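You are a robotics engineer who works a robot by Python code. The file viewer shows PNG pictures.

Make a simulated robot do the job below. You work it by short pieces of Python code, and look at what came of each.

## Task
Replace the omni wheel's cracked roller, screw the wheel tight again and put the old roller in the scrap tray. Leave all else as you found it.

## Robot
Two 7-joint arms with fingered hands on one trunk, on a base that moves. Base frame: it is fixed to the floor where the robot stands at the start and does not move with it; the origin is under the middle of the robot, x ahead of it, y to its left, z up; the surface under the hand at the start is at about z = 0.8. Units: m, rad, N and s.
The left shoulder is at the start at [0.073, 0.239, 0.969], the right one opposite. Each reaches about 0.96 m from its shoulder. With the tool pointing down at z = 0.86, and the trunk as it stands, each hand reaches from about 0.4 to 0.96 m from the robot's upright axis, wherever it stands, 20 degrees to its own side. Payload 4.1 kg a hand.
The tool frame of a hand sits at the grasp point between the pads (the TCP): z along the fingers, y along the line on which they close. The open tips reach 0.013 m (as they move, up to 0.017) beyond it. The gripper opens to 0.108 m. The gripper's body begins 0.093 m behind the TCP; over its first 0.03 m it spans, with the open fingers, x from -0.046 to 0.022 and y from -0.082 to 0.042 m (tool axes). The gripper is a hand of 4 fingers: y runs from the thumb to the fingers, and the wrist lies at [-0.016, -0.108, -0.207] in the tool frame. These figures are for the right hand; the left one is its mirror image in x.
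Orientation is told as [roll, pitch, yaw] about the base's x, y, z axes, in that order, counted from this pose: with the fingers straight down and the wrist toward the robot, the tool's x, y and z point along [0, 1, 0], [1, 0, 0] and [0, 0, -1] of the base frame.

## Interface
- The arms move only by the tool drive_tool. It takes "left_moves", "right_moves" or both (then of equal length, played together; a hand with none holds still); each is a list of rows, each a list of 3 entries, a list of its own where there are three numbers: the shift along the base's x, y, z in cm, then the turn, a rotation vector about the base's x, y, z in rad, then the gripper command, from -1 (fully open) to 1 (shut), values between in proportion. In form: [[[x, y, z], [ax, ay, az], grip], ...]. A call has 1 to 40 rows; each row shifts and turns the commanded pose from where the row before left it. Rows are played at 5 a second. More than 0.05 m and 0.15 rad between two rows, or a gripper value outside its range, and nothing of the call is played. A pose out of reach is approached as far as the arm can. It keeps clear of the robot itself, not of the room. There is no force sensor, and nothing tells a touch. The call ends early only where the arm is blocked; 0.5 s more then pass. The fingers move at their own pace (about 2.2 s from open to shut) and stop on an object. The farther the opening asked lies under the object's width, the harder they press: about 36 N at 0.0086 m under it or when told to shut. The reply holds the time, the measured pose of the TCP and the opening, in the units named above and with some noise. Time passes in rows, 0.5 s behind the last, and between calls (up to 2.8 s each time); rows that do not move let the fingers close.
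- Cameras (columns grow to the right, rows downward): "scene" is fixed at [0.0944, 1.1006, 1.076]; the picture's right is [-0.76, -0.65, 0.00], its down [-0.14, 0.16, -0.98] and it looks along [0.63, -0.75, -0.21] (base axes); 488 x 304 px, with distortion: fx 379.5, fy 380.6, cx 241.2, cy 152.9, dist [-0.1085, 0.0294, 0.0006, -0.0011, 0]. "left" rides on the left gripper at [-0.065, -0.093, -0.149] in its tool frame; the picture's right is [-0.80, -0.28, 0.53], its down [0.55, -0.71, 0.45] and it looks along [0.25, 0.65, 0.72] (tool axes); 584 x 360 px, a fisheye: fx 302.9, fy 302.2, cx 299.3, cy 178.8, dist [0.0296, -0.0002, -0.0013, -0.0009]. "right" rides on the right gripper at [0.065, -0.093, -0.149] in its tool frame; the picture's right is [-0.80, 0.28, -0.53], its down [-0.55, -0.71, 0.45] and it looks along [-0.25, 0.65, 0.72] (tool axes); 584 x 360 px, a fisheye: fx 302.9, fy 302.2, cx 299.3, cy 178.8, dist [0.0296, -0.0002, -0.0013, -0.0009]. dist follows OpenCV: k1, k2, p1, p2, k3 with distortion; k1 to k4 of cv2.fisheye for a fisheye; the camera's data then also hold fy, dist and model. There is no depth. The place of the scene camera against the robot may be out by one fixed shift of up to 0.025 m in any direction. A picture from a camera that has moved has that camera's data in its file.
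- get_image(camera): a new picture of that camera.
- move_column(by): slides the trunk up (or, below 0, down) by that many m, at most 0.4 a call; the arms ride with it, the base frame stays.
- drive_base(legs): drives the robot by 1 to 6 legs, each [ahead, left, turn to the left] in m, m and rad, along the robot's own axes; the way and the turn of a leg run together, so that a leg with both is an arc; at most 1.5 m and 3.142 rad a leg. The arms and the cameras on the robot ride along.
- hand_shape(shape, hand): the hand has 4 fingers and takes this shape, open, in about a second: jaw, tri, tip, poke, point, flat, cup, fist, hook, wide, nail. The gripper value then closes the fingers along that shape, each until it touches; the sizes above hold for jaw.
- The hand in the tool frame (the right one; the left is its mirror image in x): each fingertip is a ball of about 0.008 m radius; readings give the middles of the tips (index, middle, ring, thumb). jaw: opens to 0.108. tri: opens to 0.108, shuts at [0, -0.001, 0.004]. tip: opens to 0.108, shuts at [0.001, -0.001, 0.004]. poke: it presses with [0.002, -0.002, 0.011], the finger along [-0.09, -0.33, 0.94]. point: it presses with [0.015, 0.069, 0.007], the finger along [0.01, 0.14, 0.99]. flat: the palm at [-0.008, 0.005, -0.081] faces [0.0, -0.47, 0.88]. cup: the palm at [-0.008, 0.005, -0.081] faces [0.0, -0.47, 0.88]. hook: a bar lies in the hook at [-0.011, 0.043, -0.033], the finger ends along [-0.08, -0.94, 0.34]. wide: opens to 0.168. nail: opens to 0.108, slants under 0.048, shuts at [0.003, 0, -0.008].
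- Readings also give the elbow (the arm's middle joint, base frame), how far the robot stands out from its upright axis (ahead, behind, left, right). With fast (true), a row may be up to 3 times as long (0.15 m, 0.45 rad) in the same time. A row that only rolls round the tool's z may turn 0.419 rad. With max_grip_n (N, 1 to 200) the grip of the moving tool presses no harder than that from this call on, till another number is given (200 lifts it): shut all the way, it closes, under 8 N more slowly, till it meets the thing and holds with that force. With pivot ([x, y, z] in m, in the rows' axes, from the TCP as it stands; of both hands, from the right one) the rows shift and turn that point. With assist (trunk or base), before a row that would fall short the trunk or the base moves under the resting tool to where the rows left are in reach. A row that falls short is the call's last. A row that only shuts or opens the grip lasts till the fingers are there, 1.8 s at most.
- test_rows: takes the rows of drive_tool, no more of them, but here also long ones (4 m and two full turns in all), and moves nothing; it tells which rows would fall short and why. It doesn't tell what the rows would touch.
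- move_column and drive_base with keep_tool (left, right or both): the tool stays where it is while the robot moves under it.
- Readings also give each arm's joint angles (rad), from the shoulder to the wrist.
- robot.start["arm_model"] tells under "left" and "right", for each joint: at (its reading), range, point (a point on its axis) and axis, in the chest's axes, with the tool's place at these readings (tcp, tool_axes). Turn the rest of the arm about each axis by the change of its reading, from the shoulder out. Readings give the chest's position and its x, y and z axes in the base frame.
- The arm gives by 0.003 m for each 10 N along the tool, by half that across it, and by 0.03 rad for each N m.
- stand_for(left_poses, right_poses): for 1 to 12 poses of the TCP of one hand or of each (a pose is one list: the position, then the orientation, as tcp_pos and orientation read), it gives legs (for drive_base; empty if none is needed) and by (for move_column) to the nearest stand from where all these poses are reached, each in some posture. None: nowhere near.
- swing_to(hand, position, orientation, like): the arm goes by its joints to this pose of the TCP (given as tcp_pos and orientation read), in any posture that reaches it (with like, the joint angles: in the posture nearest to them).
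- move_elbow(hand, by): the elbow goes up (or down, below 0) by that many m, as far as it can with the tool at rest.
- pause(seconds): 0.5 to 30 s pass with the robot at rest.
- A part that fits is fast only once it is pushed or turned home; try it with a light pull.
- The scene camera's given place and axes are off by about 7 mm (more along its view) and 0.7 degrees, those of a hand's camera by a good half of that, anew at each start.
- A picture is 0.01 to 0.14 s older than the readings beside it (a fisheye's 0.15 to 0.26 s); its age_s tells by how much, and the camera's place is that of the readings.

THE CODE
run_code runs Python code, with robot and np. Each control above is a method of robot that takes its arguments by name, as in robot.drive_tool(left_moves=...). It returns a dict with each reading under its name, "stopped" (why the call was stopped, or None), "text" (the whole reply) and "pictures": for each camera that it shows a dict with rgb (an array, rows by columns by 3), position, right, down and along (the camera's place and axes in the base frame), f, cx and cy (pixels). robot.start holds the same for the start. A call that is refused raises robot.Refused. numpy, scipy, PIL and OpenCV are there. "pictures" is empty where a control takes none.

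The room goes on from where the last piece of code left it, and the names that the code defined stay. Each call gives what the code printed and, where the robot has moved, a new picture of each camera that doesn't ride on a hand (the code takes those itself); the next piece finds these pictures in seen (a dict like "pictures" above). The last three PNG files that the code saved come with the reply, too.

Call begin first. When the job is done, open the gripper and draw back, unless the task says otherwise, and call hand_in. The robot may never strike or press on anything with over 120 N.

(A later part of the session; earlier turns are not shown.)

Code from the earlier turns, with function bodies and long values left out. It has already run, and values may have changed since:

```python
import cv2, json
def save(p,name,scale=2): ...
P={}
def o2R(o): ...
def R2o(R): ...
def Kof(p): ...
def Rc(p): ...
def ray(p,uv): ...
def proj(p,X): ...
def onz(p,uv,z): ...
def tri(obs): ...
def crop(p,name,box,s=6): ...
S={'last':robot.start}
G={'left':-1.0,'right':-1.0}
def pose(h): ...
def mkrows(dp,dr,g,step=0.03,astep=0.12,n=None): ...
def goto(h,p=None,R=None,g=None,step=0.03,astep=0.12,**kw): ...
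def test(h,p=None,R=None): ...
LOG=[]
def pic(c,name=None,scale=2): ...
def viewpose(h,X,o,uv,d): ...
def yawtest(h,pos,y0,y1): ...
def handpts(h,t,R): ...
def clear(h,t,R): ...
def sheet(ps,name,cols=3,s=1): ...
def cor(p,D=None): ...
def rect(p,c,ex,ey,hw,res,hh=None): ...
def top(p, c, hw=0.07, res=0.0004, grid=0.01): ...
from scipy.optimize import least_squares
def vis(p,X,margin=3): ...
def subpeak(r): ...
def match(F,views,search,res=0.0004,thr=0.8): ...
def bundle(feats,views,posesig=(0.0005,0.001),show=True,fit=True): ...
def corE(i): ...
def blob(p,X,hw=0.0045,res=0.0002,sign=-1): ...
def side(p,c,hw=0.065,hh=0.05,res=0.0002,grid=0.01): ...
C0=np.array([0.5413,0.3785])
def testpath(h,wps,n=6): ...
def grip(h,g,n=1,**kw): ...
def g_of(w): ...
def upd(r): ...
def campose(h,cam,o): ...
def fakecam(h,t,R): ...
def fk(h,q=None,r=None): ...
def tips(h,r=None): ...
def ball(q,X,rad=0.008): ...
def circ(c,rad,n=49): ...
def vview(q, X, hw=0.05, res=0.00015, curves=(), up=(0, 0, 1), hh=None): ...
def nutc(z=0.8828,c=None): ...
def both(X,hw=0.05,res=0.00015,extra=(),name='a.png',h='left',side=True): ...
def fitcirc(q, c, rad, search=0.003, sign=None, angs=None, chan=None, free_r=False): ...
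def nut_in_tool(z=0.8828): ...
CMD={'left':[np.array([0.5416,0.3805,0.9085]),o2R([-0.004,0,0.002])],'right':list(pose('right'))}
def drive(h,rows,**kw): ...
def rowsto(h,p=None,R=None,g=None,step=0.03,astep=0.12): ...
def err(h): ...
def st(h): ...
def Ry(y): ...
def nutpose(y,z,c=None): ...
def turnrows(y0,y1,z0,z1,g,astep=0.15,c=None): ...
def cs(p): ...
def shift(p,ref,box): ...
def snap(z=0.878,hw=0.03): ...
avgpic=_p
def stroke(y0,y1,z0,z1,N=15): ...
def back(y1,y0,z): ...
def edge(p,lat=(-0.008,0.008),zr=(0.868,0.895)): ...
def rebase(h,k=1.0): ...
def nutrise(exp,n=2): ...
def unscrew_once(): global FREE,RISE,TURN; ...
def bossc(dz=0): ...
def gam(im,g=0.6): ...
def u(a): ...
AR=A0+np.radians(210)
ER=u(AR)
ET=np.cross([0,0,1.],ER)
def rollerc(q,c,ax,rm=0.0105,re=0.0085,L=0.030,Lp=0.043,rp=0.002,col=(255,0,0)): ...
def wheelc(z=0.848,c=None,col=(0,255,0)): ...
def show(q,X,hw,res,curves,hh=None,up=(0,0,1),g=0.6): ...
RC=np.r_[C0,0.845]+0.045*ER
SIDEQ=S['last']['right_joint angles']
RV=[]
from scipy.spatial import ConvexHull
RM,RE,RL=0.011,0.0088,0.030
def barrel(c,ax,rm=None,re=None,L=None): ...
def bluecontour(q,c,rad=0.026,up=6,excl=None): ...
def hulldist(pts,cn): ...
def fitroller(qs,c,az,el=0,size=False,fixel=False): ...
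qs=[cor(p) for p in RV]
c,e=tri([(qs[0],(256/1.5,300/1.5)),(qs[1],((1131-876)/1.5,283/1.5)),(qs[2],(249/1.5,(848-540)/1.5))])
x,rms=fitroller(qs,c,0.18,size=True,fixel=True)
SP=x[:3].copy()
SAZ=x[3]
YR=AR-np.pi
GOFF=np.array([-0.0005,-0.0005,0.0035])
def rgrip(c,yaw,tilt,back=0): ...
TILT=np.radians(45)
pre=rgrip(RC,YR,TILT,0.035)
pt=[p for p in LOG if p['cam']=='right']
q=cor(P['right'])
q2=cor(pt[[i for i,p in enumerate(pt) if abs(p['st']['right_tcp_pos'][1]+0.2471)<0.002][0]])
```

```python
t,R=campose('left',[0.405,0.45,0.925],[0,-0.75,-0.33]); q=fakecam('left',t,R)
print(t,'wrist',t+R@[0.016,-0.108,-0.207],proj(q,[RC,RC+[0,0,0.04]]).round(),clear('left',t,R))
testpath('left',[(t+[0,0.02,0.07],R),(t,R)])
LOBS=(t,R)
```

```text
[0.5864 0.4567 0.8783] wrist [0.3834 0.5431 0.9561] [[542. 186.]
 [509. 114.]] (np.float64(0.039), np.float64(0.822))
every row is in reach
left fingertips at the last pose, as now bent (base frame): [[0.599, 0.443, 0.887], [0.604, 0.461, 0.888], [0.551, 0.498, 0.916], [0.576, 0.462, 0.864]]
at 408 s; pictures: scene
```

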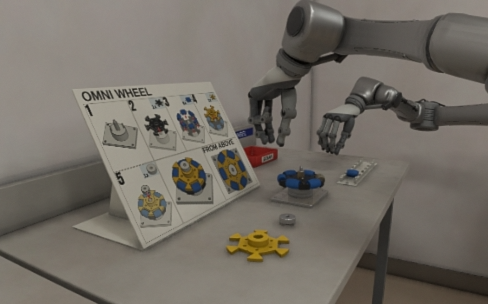

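```python
t,R=campose('left',[0.40,0.47,0.935],[0,-0.78,-0.52]); q=fakecam('left',t,R)
print(t,'wrist',t+R@[0.016,-0.108,-0.207],proj(q,[RC,RC+[0,0,0.04]]).round(),clear('left',t,R))
LOBS=(t,R)
goto('left',t+[0,0.02,0.06],R); goto('left',t,R,step=0.015)
P_,A_,_=fk('left'); print('Lmotor',P_[5]+0.1*A_[5],P_[5]-0.1*A_[5],S['last']['left_elbow'])
upd(robot.pause(seconds=0.6)); LREF=avgpic('left',4); save(LREF,'left.png',2)
goto('right',[0.56,0.16,0.93],o2R([0,-0.5,0.9]))
upd(robot.hand_shape(shape='tri',hand='right')); G['right']=-1
grip('right',g_of(0.034),2)
goto('right',pre[0]+[0,-0.03,0.05],pre[1])
P_,A_,_=fk('right'); print('Rmotor',P_[5]+0.1*A_[5],P_[5]-0.1*A_[5],S['last']['right_elbow'],S['last']['right_joint angles'])
```

```text
[0.5806 0.4416 0.8934] wrist [0.3956 0.566  0.9646] [[516. 209.]
 [486. 148.]] (np.float64(0.055), np.float64(0.836))
left t 410.1 pos [0.5824, 0.4637, 0.9526] ori [-0.006, -0.773, -0.51] open 0.0186 err [ 1.8  2.1 -0.8] [-0.  8.  6.]
left t 411.7 pos [0.5818, 0.4433, 0.8938] ori [-0.001, -0.785, -0.515] open 0.0186 err [1.2 1.7 0.4] [-3. -4.  4.]
Lmotor [0.3553 0.4839 1.0146] [0.4297 0.6429 0.9187] [0.0563, 0.6226, 0.9918]
right t 413.5 pos [0.5612, 0.1593, 0.9303] ori [-0.006, -0.498, 0.896] open 0.0101 err [ 1.2 -0.7  0.3] [-5. -3. -7.]
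STOPPED: stopped in row 6 (right hand): the arm was blocked; the commanded pose is now the measured one
  >> stopped in row 6 (right hand): the arm was blocked; the commanded pose is now the measured one
!! resync []
right t 418.9 pos [0.4989, 0.2798, 0.928] ori [-0.008, -0.741, 0.724] open 0.0329 err [0. 0. 0.] [0. 0. 0.]
Rmotor [0.37   0.1125 1.1042] [0.311  0.128  0.9138] [0.4576, -0.1739, 0.8832] [1.328, 0.136, -1.192, 2.04, 0.017, -1.421, 1.309]
at 419 s; pictures: scene, left.png
```

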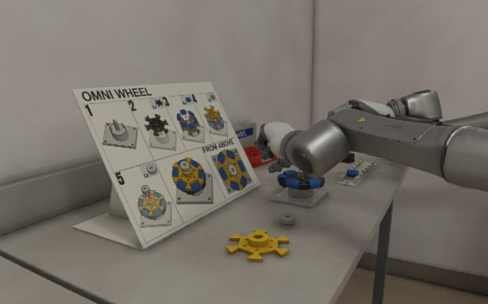

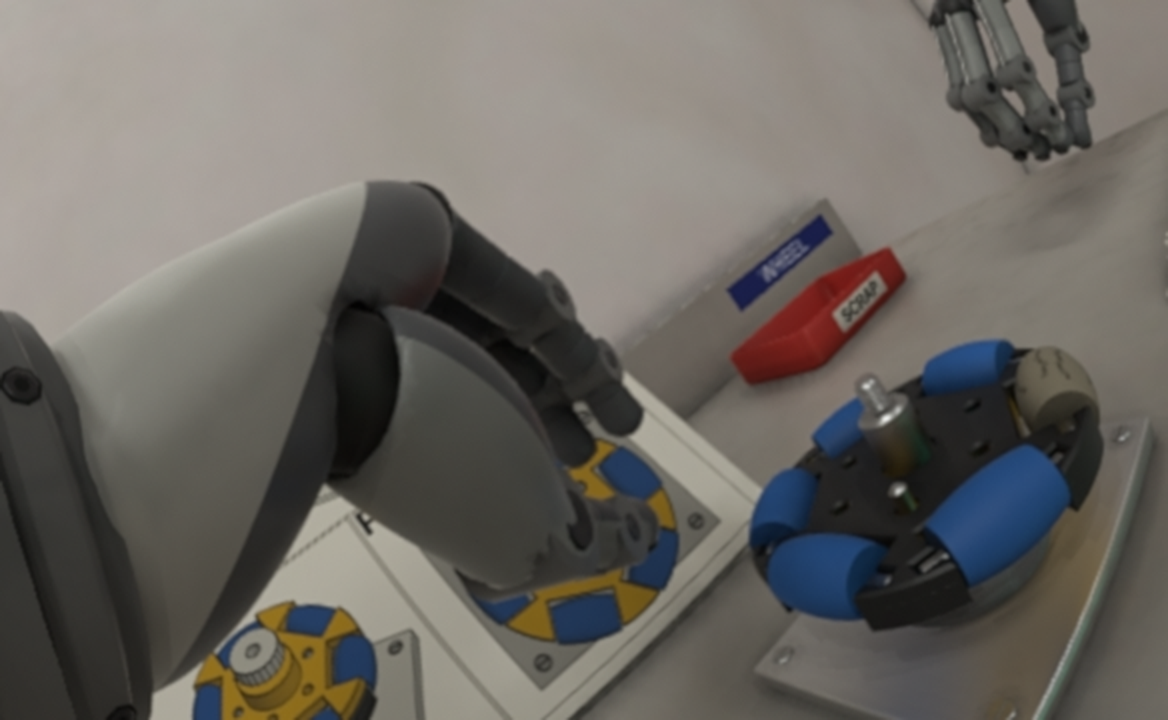

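```python
print(S['last']['text'])
print(fk('right')[0], fk('right')[1])
pic('left','left.png',2); pic('right','right.png',2); crop(pic('scene'),'a.png',(300,60,488,260),5)
```

```text
time: 418.9
left_tcp_pos: [0.5824, 0.4431, 0.8925]
left_orientation: [0.002, -0.782, -0.515]
left_opening: 0.0186
left_shape: tri
left_fingertips: [[-0.0095, 0.0179, 0.0049], [0.0104, 0.0183, 0.0036], [0.0268, -0.0074, -0.0581], [0.0007, -0.0178, 0.0039]]
left_joint angles: [-0.386, 1.607, 0.414, 2.098, 2.14, -0.175, -0.508]
left_elbow: [0.0564, 0.6216, 0.9929]
right_tcp_pos: [0.4989, 0.2798, 0.928]
right_orientation: [-0.008, -0.741, 0.724]
right_opening: 0.0329
right_shape: tri
right_fingertips: [[0.0095, 0.0234, 0.0036], [-0.009, 0.0245, 0.0038], [-0.0265, -0.0077, -0.0601], [-0.0015, -0.0256, 0.0034]]
right_joint angles: [1.328, 0.136, -1.192, 2.04, 0.017, -1.421, 1.309]
right_elbow: [0.4576, -0.1739, 0.8832]
right joints allow a turn about the tool's z of: [0.873, -2.094]
trunk travel left (down, up): [-0.474, 0.466]
robot x, y, heading: [-0.0006, -0.0024, 0.001]
stands out: [0.617, 0.289, 0.694, 0.308]
chest position: [0.0025, 0.0022, 0.9663]
chest axes: [[1.0, -0.0012, -0.0028], [0.0012, 1.0, -0.0028], [0.0028, 0.0028, 1.0]]
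stopped in row 6 (right hand): the arm was blocked; the commanded pose is now the measured one
[[ 0.069  -0.1659  0.9667]
 [ 0.0901 -0.2346  0.9825]
 [ 0.2001 -0.2249  0.951 ]
 [ 0.4551 -0.1709  0.8809]
 [ 0.43   -0.0649  0.8978]
 [ 0.3405  0.1202  1.009 ]
 [ 0.3814  0.1558  0.9993]] [[-0.0013 -0.9552  0.296 ]
 [-0.2401 -0.2869 -0.9274]
 [ 0.9579  0.0845 -0.2742]
 [ 0.2812 -0.0862  0.9558]
 [-0.4842  0.8471  0.219 ]
 [ 0.2953 -0.0774  0.9523]
 [ 0.7421  0.6463 -0.1776]]
at 419 s; pictures: left.png, right.png, a.png
```

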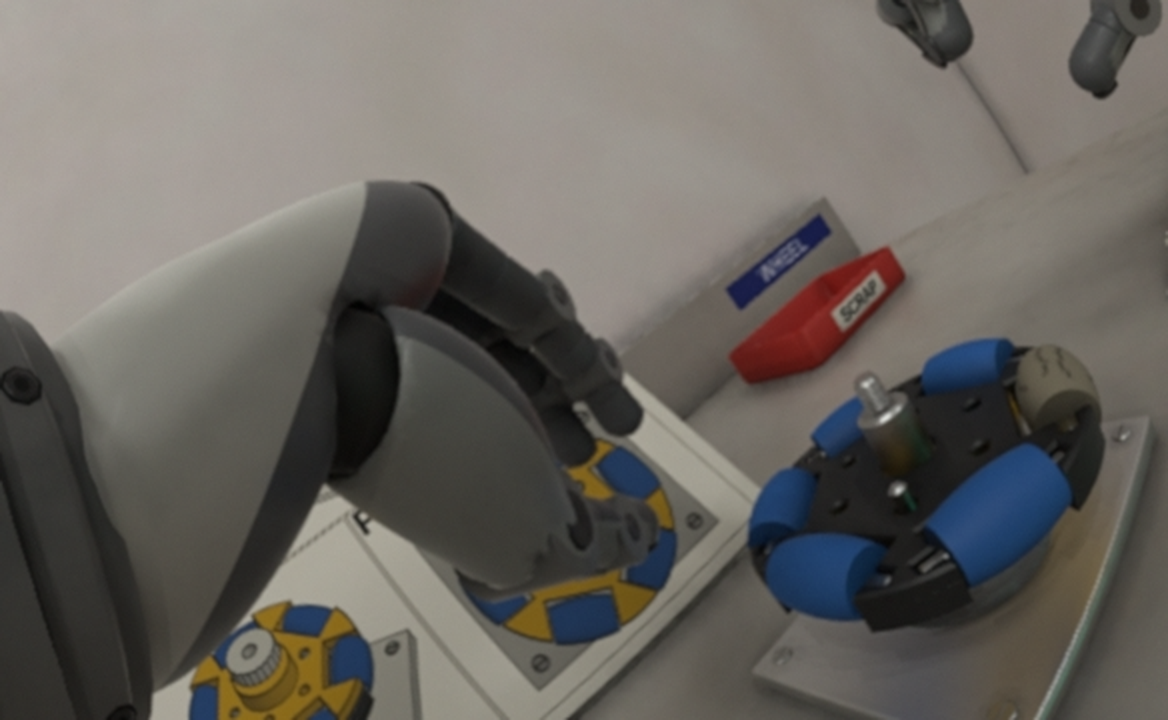

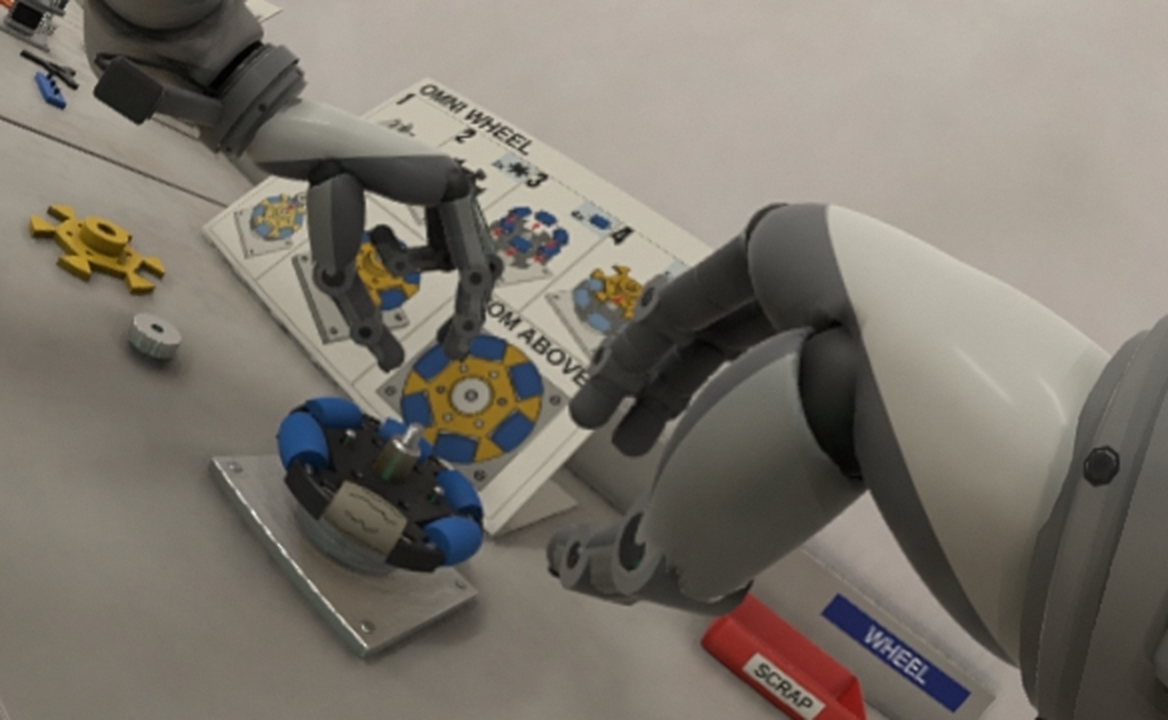

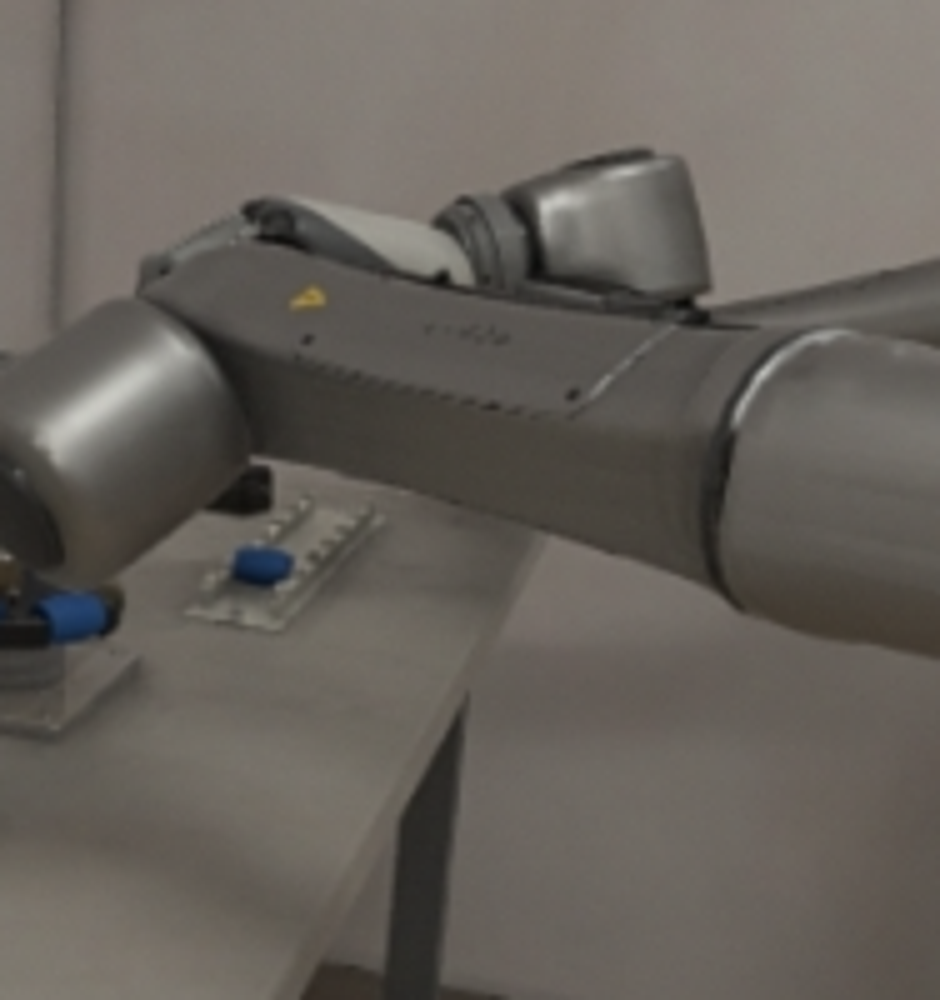

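```python
r=upd(robot.move_column(by=0.15)); print(r['left_tcp_pos'],r['right_tcp_pos'],r['right_elbow'],r['chest position'])
r=upd(robot.drive_base(legs=[[-0.03,0.12,0.0]])); print(r['robot x, y, heading'],r['left_tcp_pos'],r['right_tcp_pos'],r['right_elbow'],r['left_elbow'])
upd(robot.pause(seconds=1.0))
CMD['left']=list(pose('left')); CMD['right']=list(pose('right'))
a=pic('left'); b=pic('right')
sheet([show(cor(q),[*C0,0.848],0.08,0.0002,wheelc()) for q in (a,b)],'a.png',cols=2)
```

```text
[0.5824, 0.4431, 1.0424] [0.5006, 0.2795, 1.0776] [0.4586, -0.1721, 1.0306] [0.0046, 0.0039, 1.1168]
[-0.0311, 0.1203, 0.001] [0.554, 0.5623, 1.0433] [0.4704, 0.3993, 1.0779] [0.4268, -0.0513, 1.0312] [0.0288, 0.744, 1.1421]
at 424 s; pictures: scene, a.png
```

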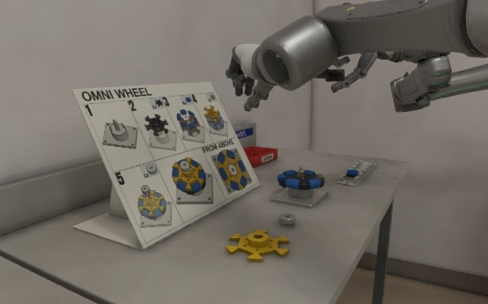

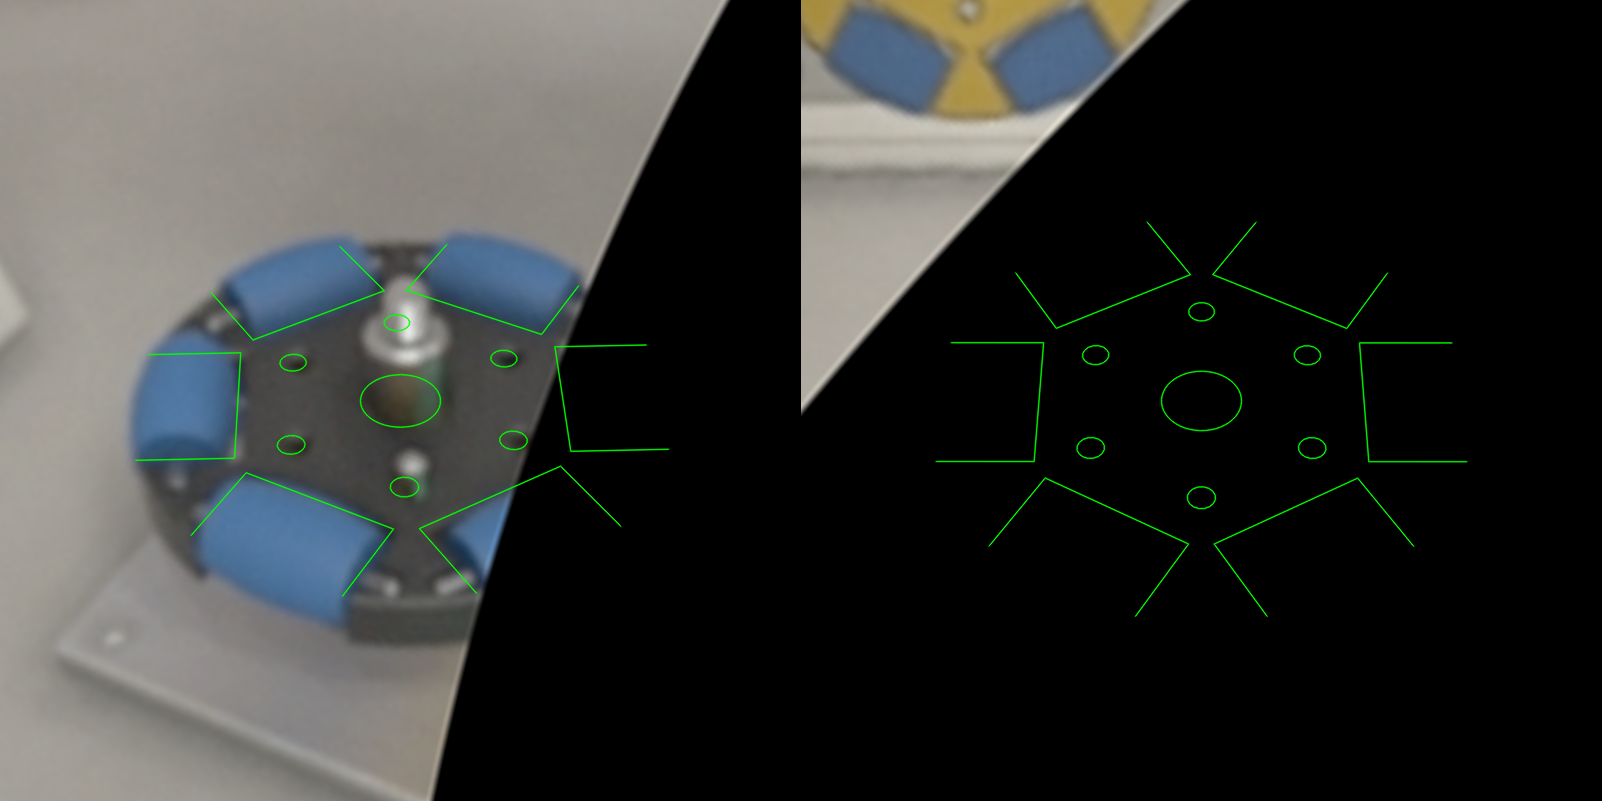

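```python
def low(h):
    P_,A_,_=fk(h)
    def cyl(c,ax,rad): return c[2]-rad*np.sqrt(max(0,1-ax[2]**2))
    out={}
    out['elbow']=(P_[3],P_[3][2]-0.09)
    m=P_[5]-0.105*A_[5] if h=='right' else P_[5]+0.105*A_[5]
    out['motor']=(m,cyl(m,A_[5],0.04))
    m2=P_[5]+0.04*A_[5] if h=='right' else P_[5]-0.04*A_[5]
    out['cap']=(m2,cyl(m2,A_[5],0.045))
    out['fore']=(P_[4],P_[4][2]-0.06)
    return out
def lows(h): return {k:(np.round(v[0][:2],2).tolist(),round(float(v[1]),3)) for k,v in low(h).items()}
def sgoto(h,p=None,R=None,g=None,step=0.015,astep=0.07,chunk=3,zmin=0.825,**kw):
    rows=rowsto(h,p,R,g,step,astep); r=None
    for i in range(0,len(rows),chunk):
        r=drive(h,rows[i:i+chunk],**kw)
        if r.get('bad'): break
        lo=[k for k,(c,z) in low(h).items() if z<zmin and c[0]>0.415-0.185*c[1]-0.07]
        if lo: print('GUARD',lo); r['bad']=True; break
    st(h); print('   ',lows(h)); return r
print(lows('right'),lows('left'))
r=sgoto('right',pre[0]+[0,-0.03,0.06],pre[1]); print(S['last']['right_joint angles'])
if not r.get('bad'):
    r=sgoto('left',LOBS[0]+[0,0.02,0.06],LOBS[1]); print(S['last']['left_joint angles'])
```

```text
{'elbow': ([0.43, -0.05], 0.94), 'motor': ([0.28, 0.25], 1.047), 'cap': ([0.32, 0.24], 1.183), 'fore': ([0.4, 0.06], 0.987)} {'elbow': ([0.03, 0.74], 1.051), 'motor': ([0.33, 0.6], 1.131), 'cap': ([0.38, 0.72], 1.057), 'fore': ([0.14, 0.73], 1.084)}
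right t 428.4 pos [0.4857, 0.3029, 0.9335] ori [0.0, -0.781, 0.69] open 0.0329 err [ 0.2 -0.3  0.9] [-3.  3.  1.]
    {'elbow': ([0.38, -0.17], 0.834), 'motor': ([0.3, 0.15], 0.892), 'cap': ([0.33, 0.14], 1.033), 'fore': ([0.38, -0.06], 0.858)}
[0.984, 0.37, -1.398, 2.112, -0.375, -1.204, 1.408]
left t 432.6 pos [0.5799, 0.462, 0.9537] ori [-0.002, -0.782, -0.525] open 0.0186 err [-0.7  0.4  0.3] [-2. -1. -6.]
    {'elbow': ([0.12, 0.73], 1.073), 'motor': ([0.37, 0.53], 1.09), 'cap': ([0.4, 0.61], 0.967), 'fore': ([0.22, 0.69], 1.076)}
[0.517, 1.684, -0.714, 2.199, 2.58, 0.215, -0.99]
at 433 s; pictures: scene
```

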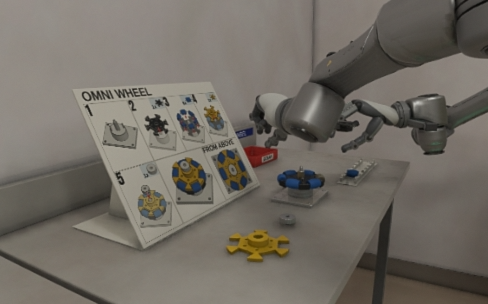

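```python
r=upd(robot.move_elbow(hand='right',by=0.15)); st('right'); print(lows('right'),r['right_joint angles'])
r=sgoto('left',*LOBS); print(S['last']['left_joint angles'])
upd(robot.pause(seconds=0.6)); LREF=avgpic('left',4); b=avgpic('right',2)
sheet([show(cor(q),[*(0.5*C0+0.5*RC[:2]),0.855],0.06,0.00015,wheelc()+rollerc(cor(q),RC,ET,0.011,0.0088)) for q in (LREF,b)],'a.png',cols=2)
```

```text
right t 433.8 pos [0.4853, 0.3026, 0.9333] ori [0.004, -0.79, 0.686] open 0.0329 err [-0.2 -0.6  0.7] [ 5. -2. -1.]
{'elbow': ([0.44, -0.16], 0.973), 'motor': ([0.33, 0.11], 0.889), 'cap': ([0.32, 0.16], 1.023), 'fore': ([0.42, -0.07], 0.956)} [1.372, 0.449, -1.751, 2.119, -0.36, -1.306, 1.894]
left t 435.7 pos [0.5787, 0.4416, 0.8917] ori [-0.002, -0.783, -0.52] open 0.0186 err [-1.9 -0.  -1.7] [-3. -2. -1.]
    {'elbow': ([0.14, 0.73], 1.027), 'motor': ([0.38, 0.51], 1.035), 'cap': ([0.4, 0.58], 0.908), 'fore': ([0.23, 0.68], 1.023)}
[0.475, 1.56, -0.777, 2.187, 2.501, 0.283, -1.052]
at 436 s; pictures: scene, a.png
```

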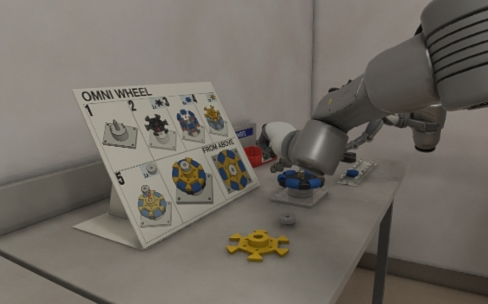

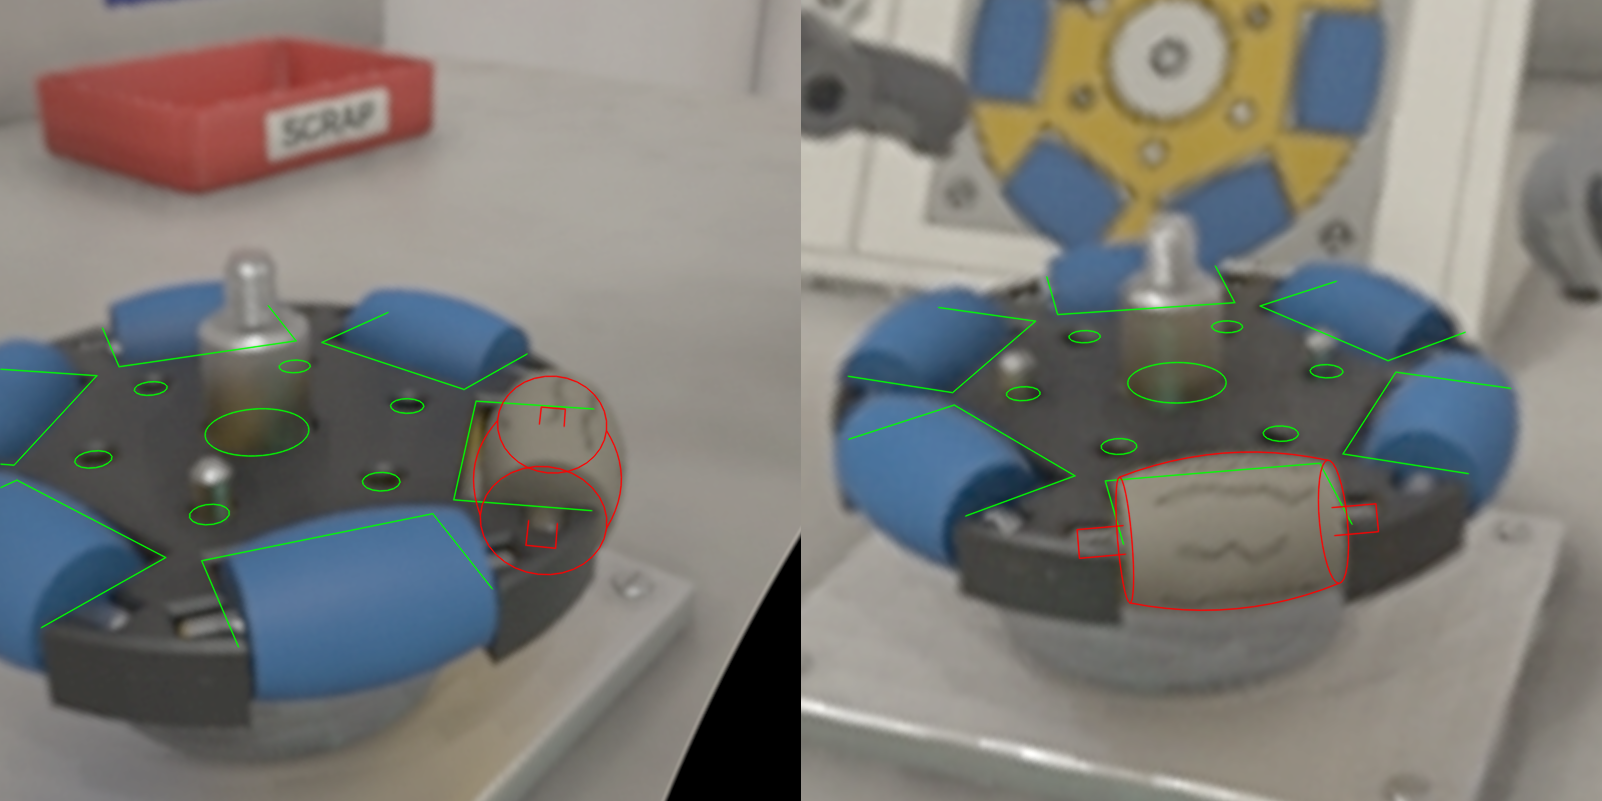

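```python
TILT=np.radians(42)
r=sgoto('right',*rgrip(RC,YR,TILT,0.05),step=0.01)
r=sgoto('right',*rgrip(RC,YR,TILT,0.022),step=0.007,zmin=0.815); upd(robot.pause(seconds=0.5)); st('right')
def both2(X,hw=0.045,res=0.00011,cur=lambda q:[],name='a.png',h='right',n=2):
    a=avgpic('left',n); b=avgpic('right',n); ims=[]
    for q in (cor(a),cor(b)):
        ims.append(show(q,X,hw,res,[(ball(q,t,0.007),(0,255,255)) for t in tips(h)[[0,1,3]]]+cur(q)))
    sheet(ims,name,cols=2); return a,b
both2(RC+[0,0,0.01],cur=lambda q:wheelc()+rollerc(q,RC,ET,0.011,0.0088));
```

```text
right t 438.2 pos [0.4808, 0.3265, 0.8852] ori [0.0, -0.738, 0.686] open 0.0329 err [ 1.9 -1.2  0.1] [ 3. -4. -3.]
    {'elbow': ([0.43, -0.14], 0.943), 'motor': ([0.32, 0.13], 0.854), 'cap': ([0.31, 0.19], 0.988), 'fore': ([0.42, -0.04], 0.924)}
right t 439.9 pos [0.4939, 0.3385, 0.8646] ori [0.0, -0.734, 0.688] open 0.0329 err [ 0.5 -1.1  0.3] [ 1. -1. -1.]
    {'elbow': ([0.43, -0.13], 0.935), 'motor': ([0.34, 0.15], 0.835), 'cap': ([0.33, 0.2], 0.967), 'fore': ([0.42, -0.03], 0.912)}
right t 440.4 pos [0.4938, 0.3384, 0.8647] ori [0.0, -0.734, 0.688] open 0.0329 err [ 0.4 -1.2  0.4] [ 1. -1. -1.]
at 440 s; pictures: scene, a.png
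```

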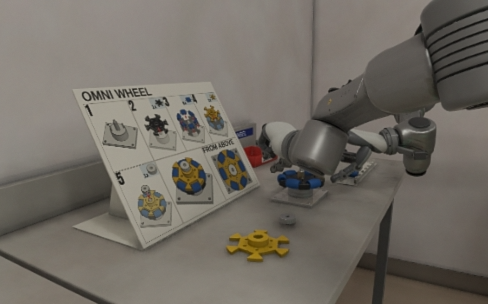

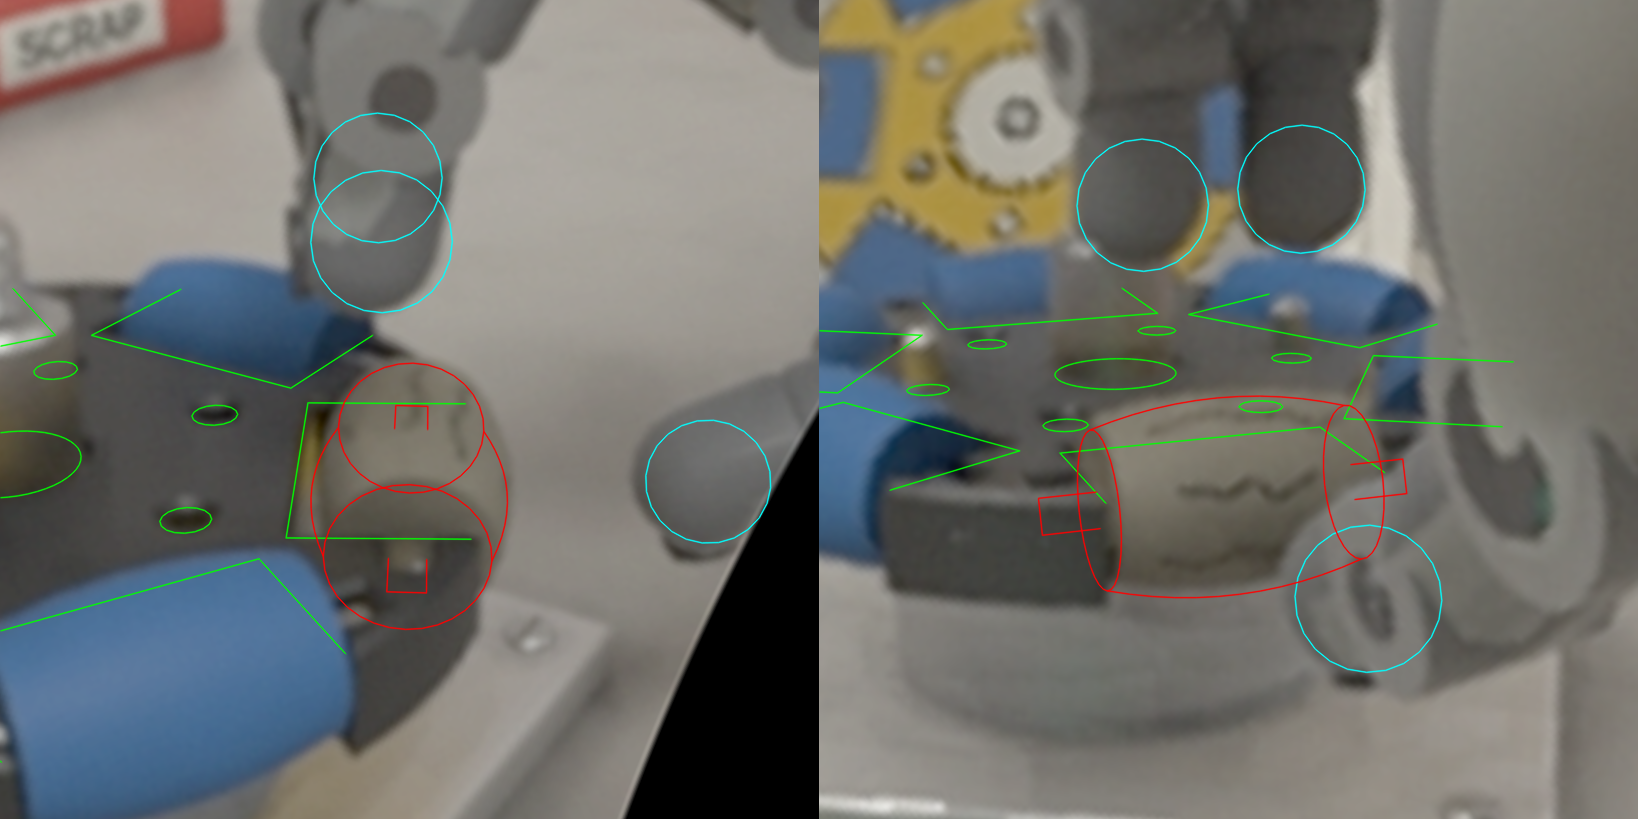

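```python
RCg=RC+[0,0.0007,0.0007]
r=sgoto('right',*rgrip(RCg,YR,TILT,0.0),step=0.004,zmin=0.81); upd(robot.pause(seconds=0.5)); st('right')
both2(RC+[0,0,0.003],cur=lambda q:rollerc(q,RC,ET,0.011,0.0088));
print([( (t-RC)@ER,(t-RC)@ET,(t-RC)[2]) for t in tips('right')[[0,1,3]]])
```

```text
right t 442.1 pos [0.5048, 0.3484, 0.8492] ori [0.0, -0.734, 0.688] open 0.0329 err [ 0.1 -1.3  0.6] [ 1. -1. -1.]
    {'elbow': ([0.43, -0.12], 0.927), 'motor': ([0.35, 0.15], 0.819), 'cap': ([0.34, 0.21], 0.949), 'fore': ([0.42, -0.02], 0.903)}
right t 442.6 pos [0.5046, 0.3482, 0.8492] ori [0.0, -0.734, 0.688] open 0.0329 err [-0.1 -1.5  0.6] [ 1. -1. -1.]
[(np.float64(-0.017207500848458485), np.float64(-0.009436036079932585), np.float64(0.01720136926901028)), (np.float64(-0.01813222647404408), np.float64(0.009065281472022702), np.float64(0.0177896985637902)), (np.float64(0.019324435206275956), np.float64(0.0015126453817520449), np.float64(-0.015472535033098422))]
at 443 s; pictures: scene, a.png
```

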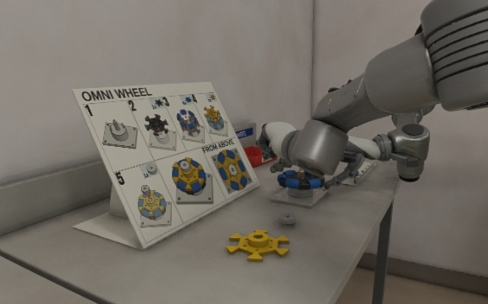

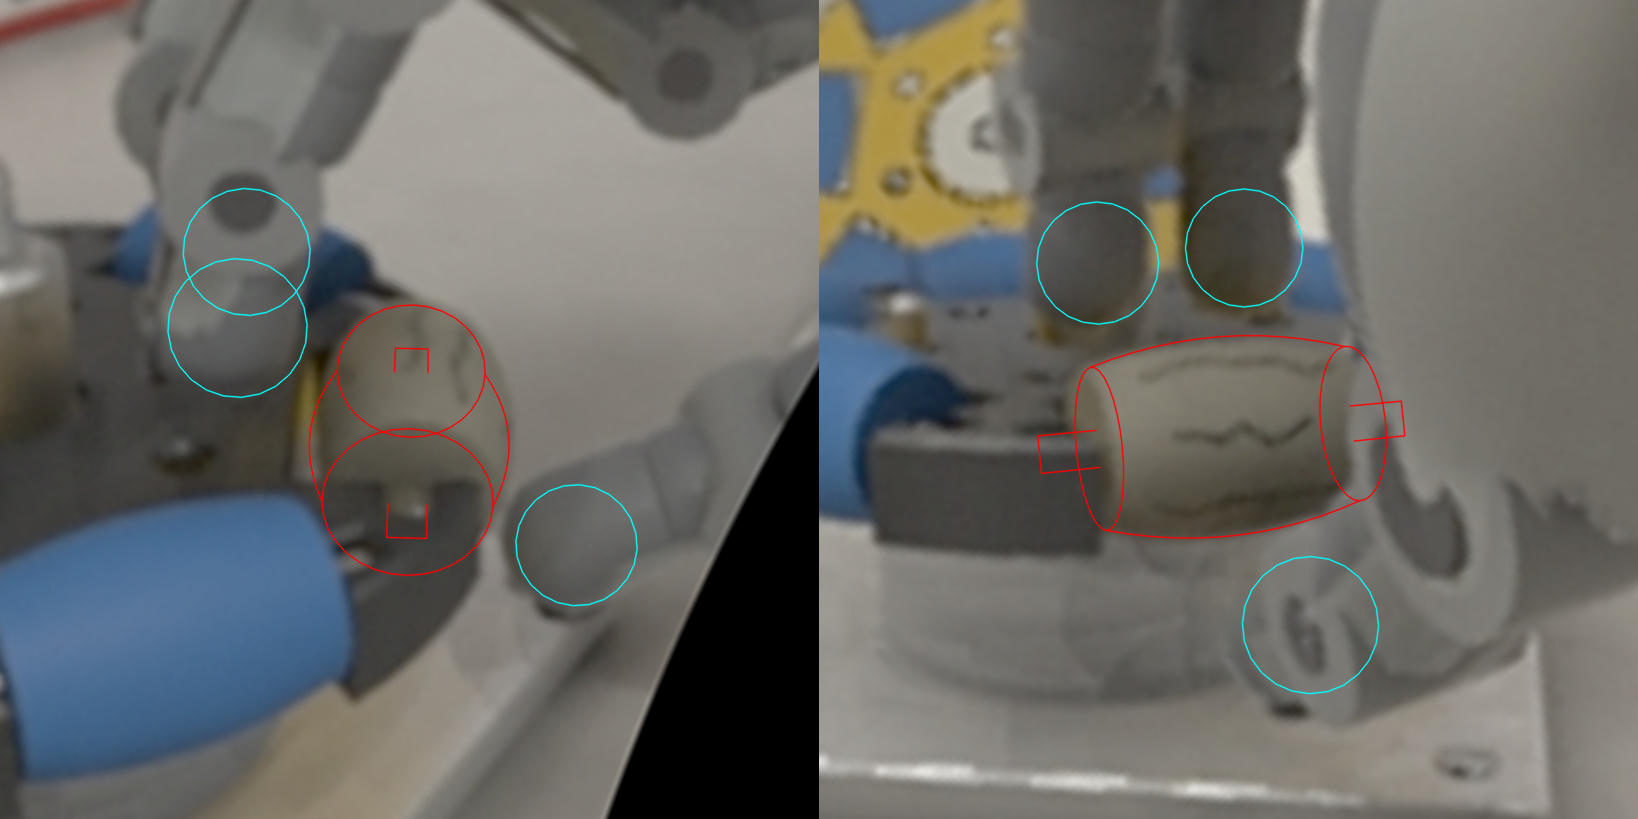

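```python
OLD_OPEN_R=avgpic('right',3); OLD_OPEN_L=avgpic('left',3); OLD_CMD=[CMD['right'][0].copy(),CMD['right'][1].copy()]
r=grip('right',1.0,1,max_grip_n=6); r=upd(robot.pause(seconds=2.5)); st('right'); print(r['right_fingertips'])
OLD_GRIP=both2(RC+[0,0,0.003],cur=lambda q:rollerc(q,RC,ET,0.011,0.0088));
```

```text
right t 446.6 pos [0.5046, 0.3481, 0.8495] ori [0.001, -0.737, 0.689] open 0.0172 err [-0.1 -1.6  0.9] [ 3. -3.  0.]
[[0.0085, 0.015, 0.0045], [-0.0085, 0.0145, 0.0043], [-0.027, -0.0042, -0.0706], [-0.0012, -0.018, 0.0026]]
at 447 s; pictures: scene, a.png
```

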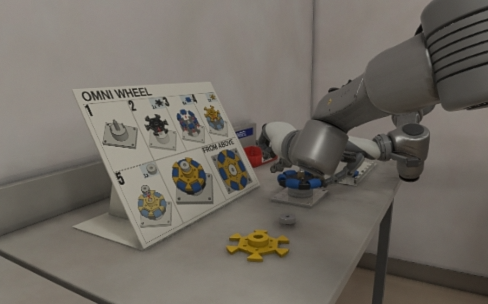

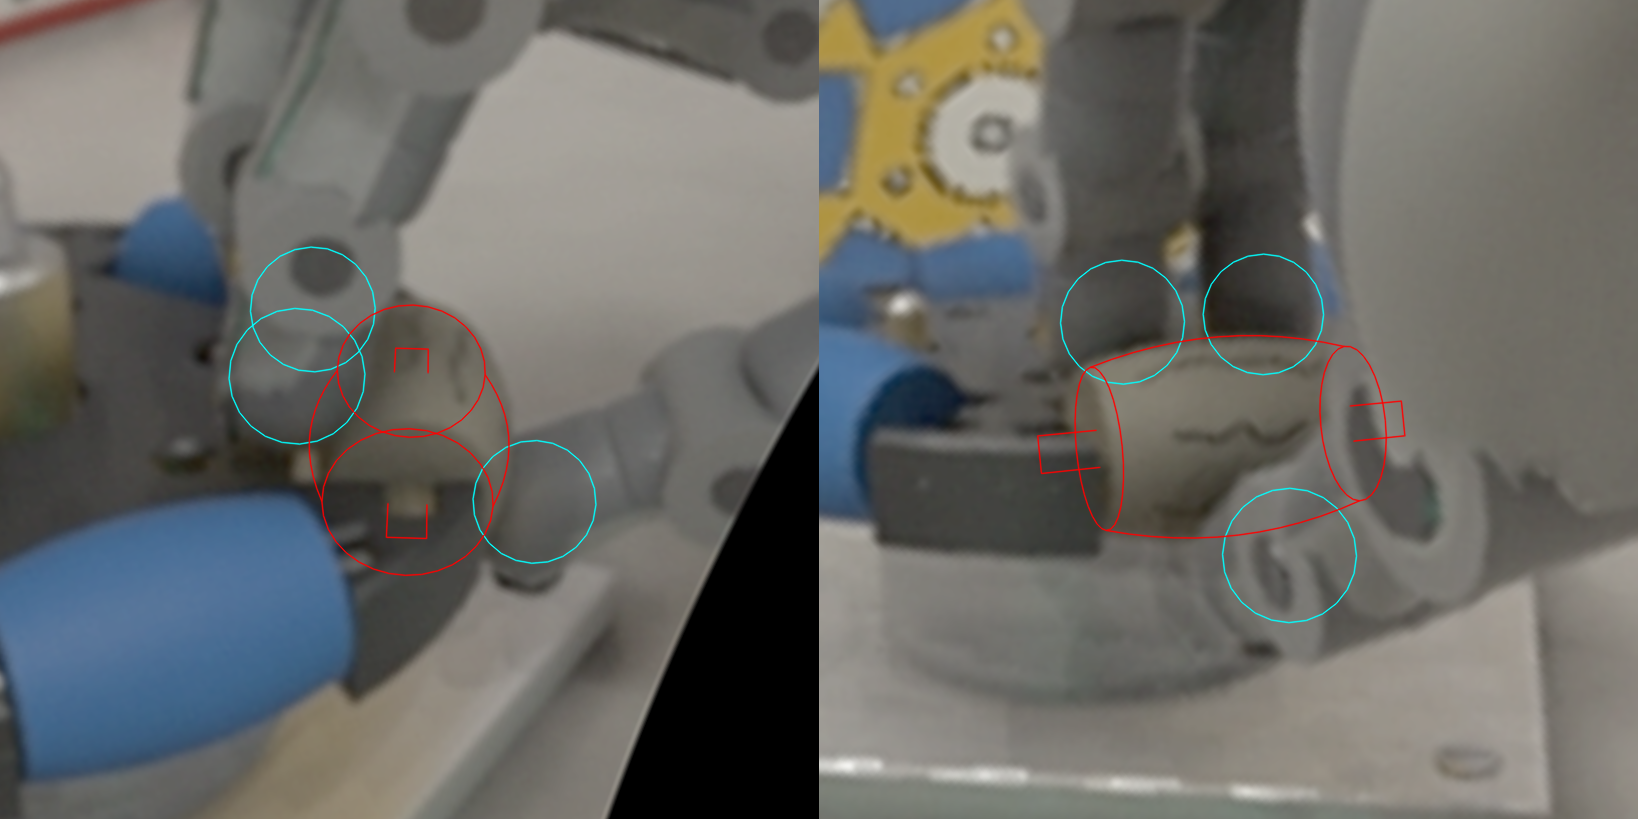

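```python
OLD_LIFT=[]; ims=[]
for dz in [0.004,0.005,0.016]:
    r=drive('right',mkrows([0,0,dz],[0,0,0],1.0,step=0.002)); r=upd(robot.pause(seconds=0.5)); st('right'); print(r['right_fingertips'])
    a,b=avgpic('left',2),avgpic('right',2); OLD_LIFT.append((a,b,pose('right')))
    ims+=[show(cor(q),RC+[0,0,0.012],0.04,0.00014,[]) for q in (a,b)]
    if r['right_opening']<0.012: break
sheet(ims[::2]+ims[1::2],'a.png',cols=len(ims)//2)
```

```text
right t 448.0 pos [0.5057, 0.3484, 0.8522] ori [0.001, -0.734, 0.687] open 0.0171 err [ 1.  -1.3 -0.4] [ 1. -0. -2.]
[[0.0085, 0.015, 0.0045], [-0.0085, 0.0145, 0.0043], [-0.027, -0.0042, -0.0706], [-0.0012, -0.018, 0.0026]]
right t 449.6 pos [0.5052, 0.3481, 0.8578] ori [0.001, -0.734, 0.687] open 0.0163 err [ 0.5 -1.6  0.2] [ 1. -0. -2.]
[[0.0098, 0.0137, 0.0044], [-0.0085, 0.0145, 0.0043], [-0.027, -0.0042, -0.0706], [-0.0011, -0.0186, 0.0032]]
right t 452.2 pos [0.5069, 0.3492, 0.8732] ori [0.001, -0.734, 0.687] open 0.0167 err [ 2.2 -0.5 -0.4] [ 1. -0. -2.]
[[0.0098, 0.0137, 0.0044], [-0.0101, 0.0151, 0.004], [-0.027, -0.0042, -0.0706], [-0.0011, -0.0186, 0.0032]]
at 452 s; pictures: scene, a.png
```

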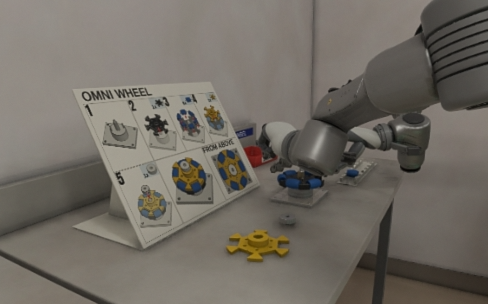

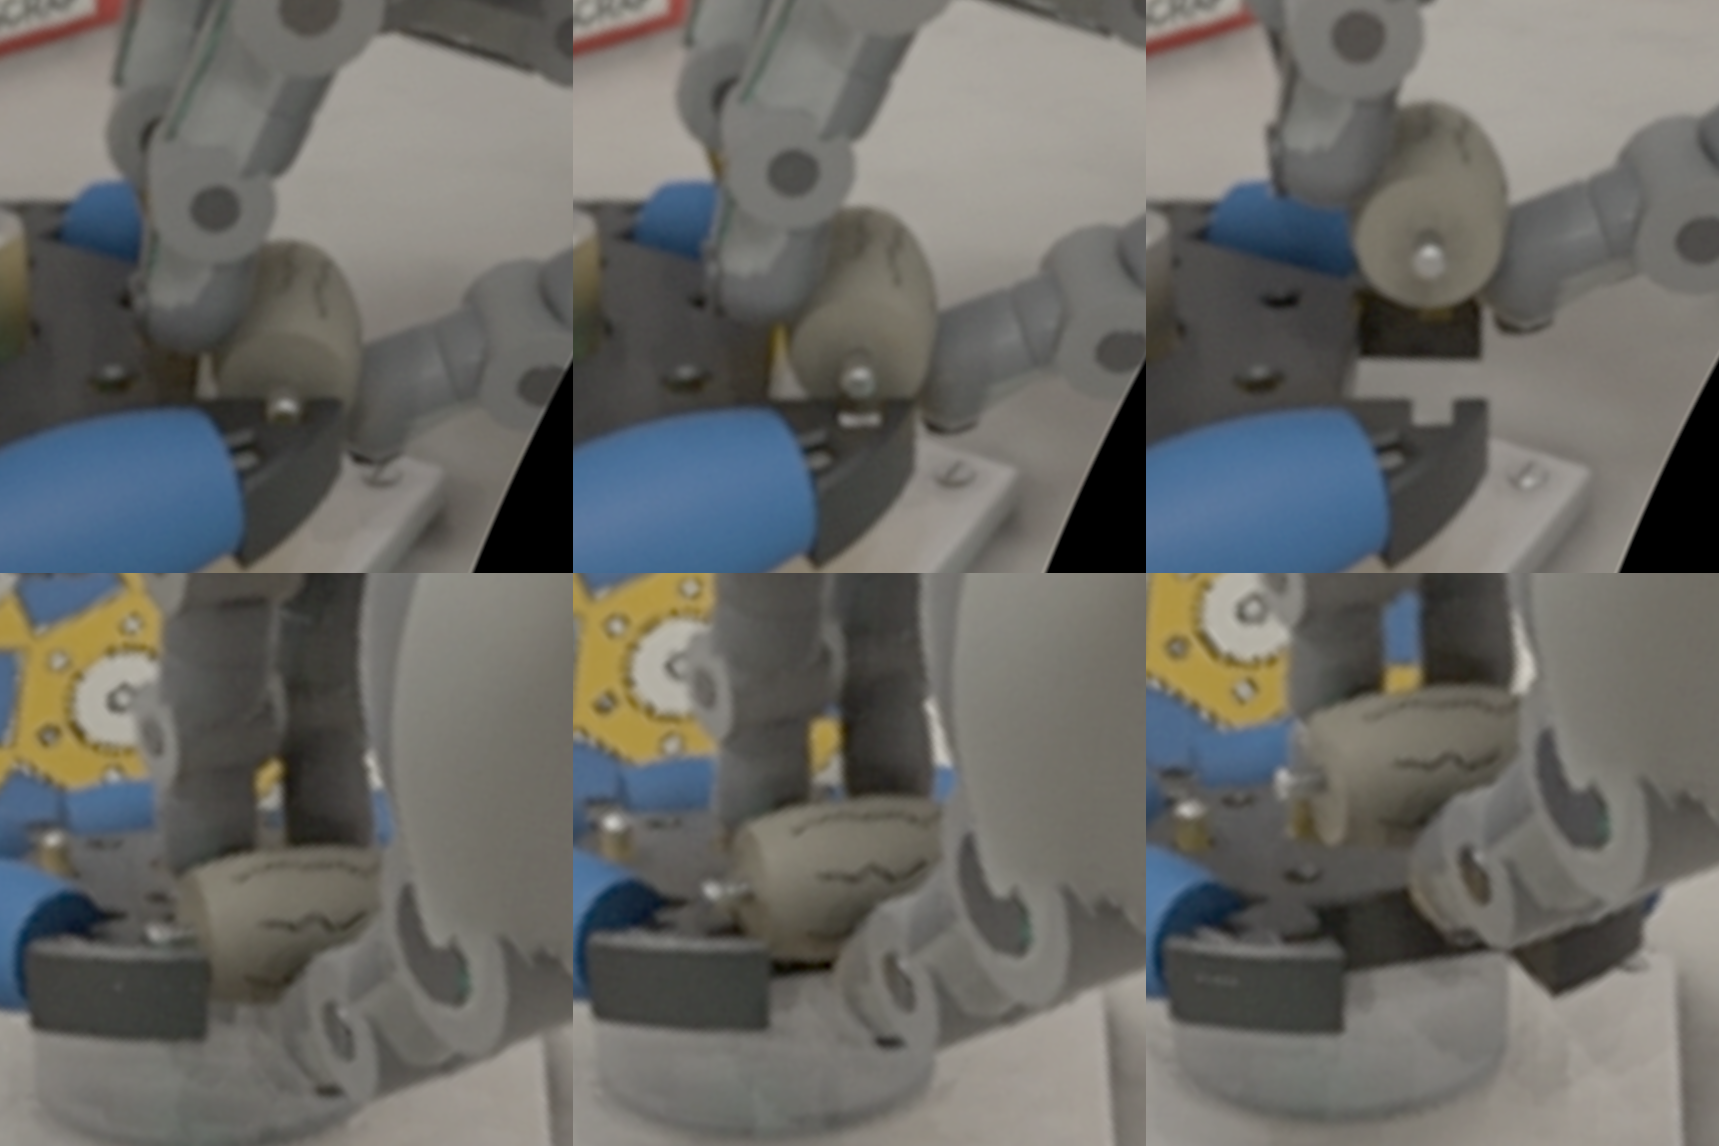

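```python
r=sgoto('right',*rgrip(RC+[0,0,0.075],YR,TILT),step=0.01)
LEMPTY=avgpic('left',4)
testpath('right',[([0.62,0.22,0.94],[0,-0.5,0.4]),([0.80,0.13,0.92],[0,-0.3,0.2]),([0.86,0.16,0.88],[0,-0.3,0.2]),([0.86,0.16,0.82],[0,-0.3,0.2])])
r=sgoto('right',[0.62,0.22,0.94],o2R([0,-0.5,0.4]),step=0.02,chunk=4)
if not r.get('bad'): r=sgoto('right',[0.80,0.10,0.92],o2R([0,-0.3,0.2]),step=0.02,chunk=4)
upd(robot.pause(seconds=0.5)); T1=pic('right','right.png',2)
```

```text
right t 454.2 pos [0.5058, 0.3487, 0.9238] ori [0.001, -0.734, 0.687] open 0.0164 err [ 1.1 -0.3  0.9] [ 1. -0. -2.]
    {'elbow': ([0.44, -0.12], 0.979), 'motor': ([0.35, 0.16], 0.894), 'cap': ([0.34, 0.21], 1.028), 'fore': ([0.43, -0.02], 0.963)}
every row is in reach
right fingertips at the last pose, as now bent (base frame): [[0.872, 0.173, 0.819], [0.876, 0.154, 0.82], [0.841, 0.128, 0.886], [0.843, 0.156, 0.811]]
right t 457.7 pos [0.6212, 0.2193, 0.9398] ori [0.005, -0.5, 0.397] open 0.0164 err [ 1.2 -0.7 -0.2] [ 4.  2. -1.]
    {'elbow': ([0.44, -0.21], 1.042), 'motor': ([0.42, 0.09], 0.96), 'cap': ([0.46, 0.14], 1.087), 'fore': ([0.45, -0.11], 1.032)}
right t 461.6 pos [0.8016, 0.0996, 0.9218] ori [0.003, -0.297, 0.201] open 0.0164 err [ 1.6 -0.4  1.8] [2. 4. 2.]
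    {'elbow': ([0.43, -0.22], 1.066), 'motor': ([0.58, 0.04], 0.98), 'cap': ([0.66, 0.05], 1.095), 'fore': ([0.51, -0.14], 1.061)}
at 462 s; pictures: scene, right.png
```

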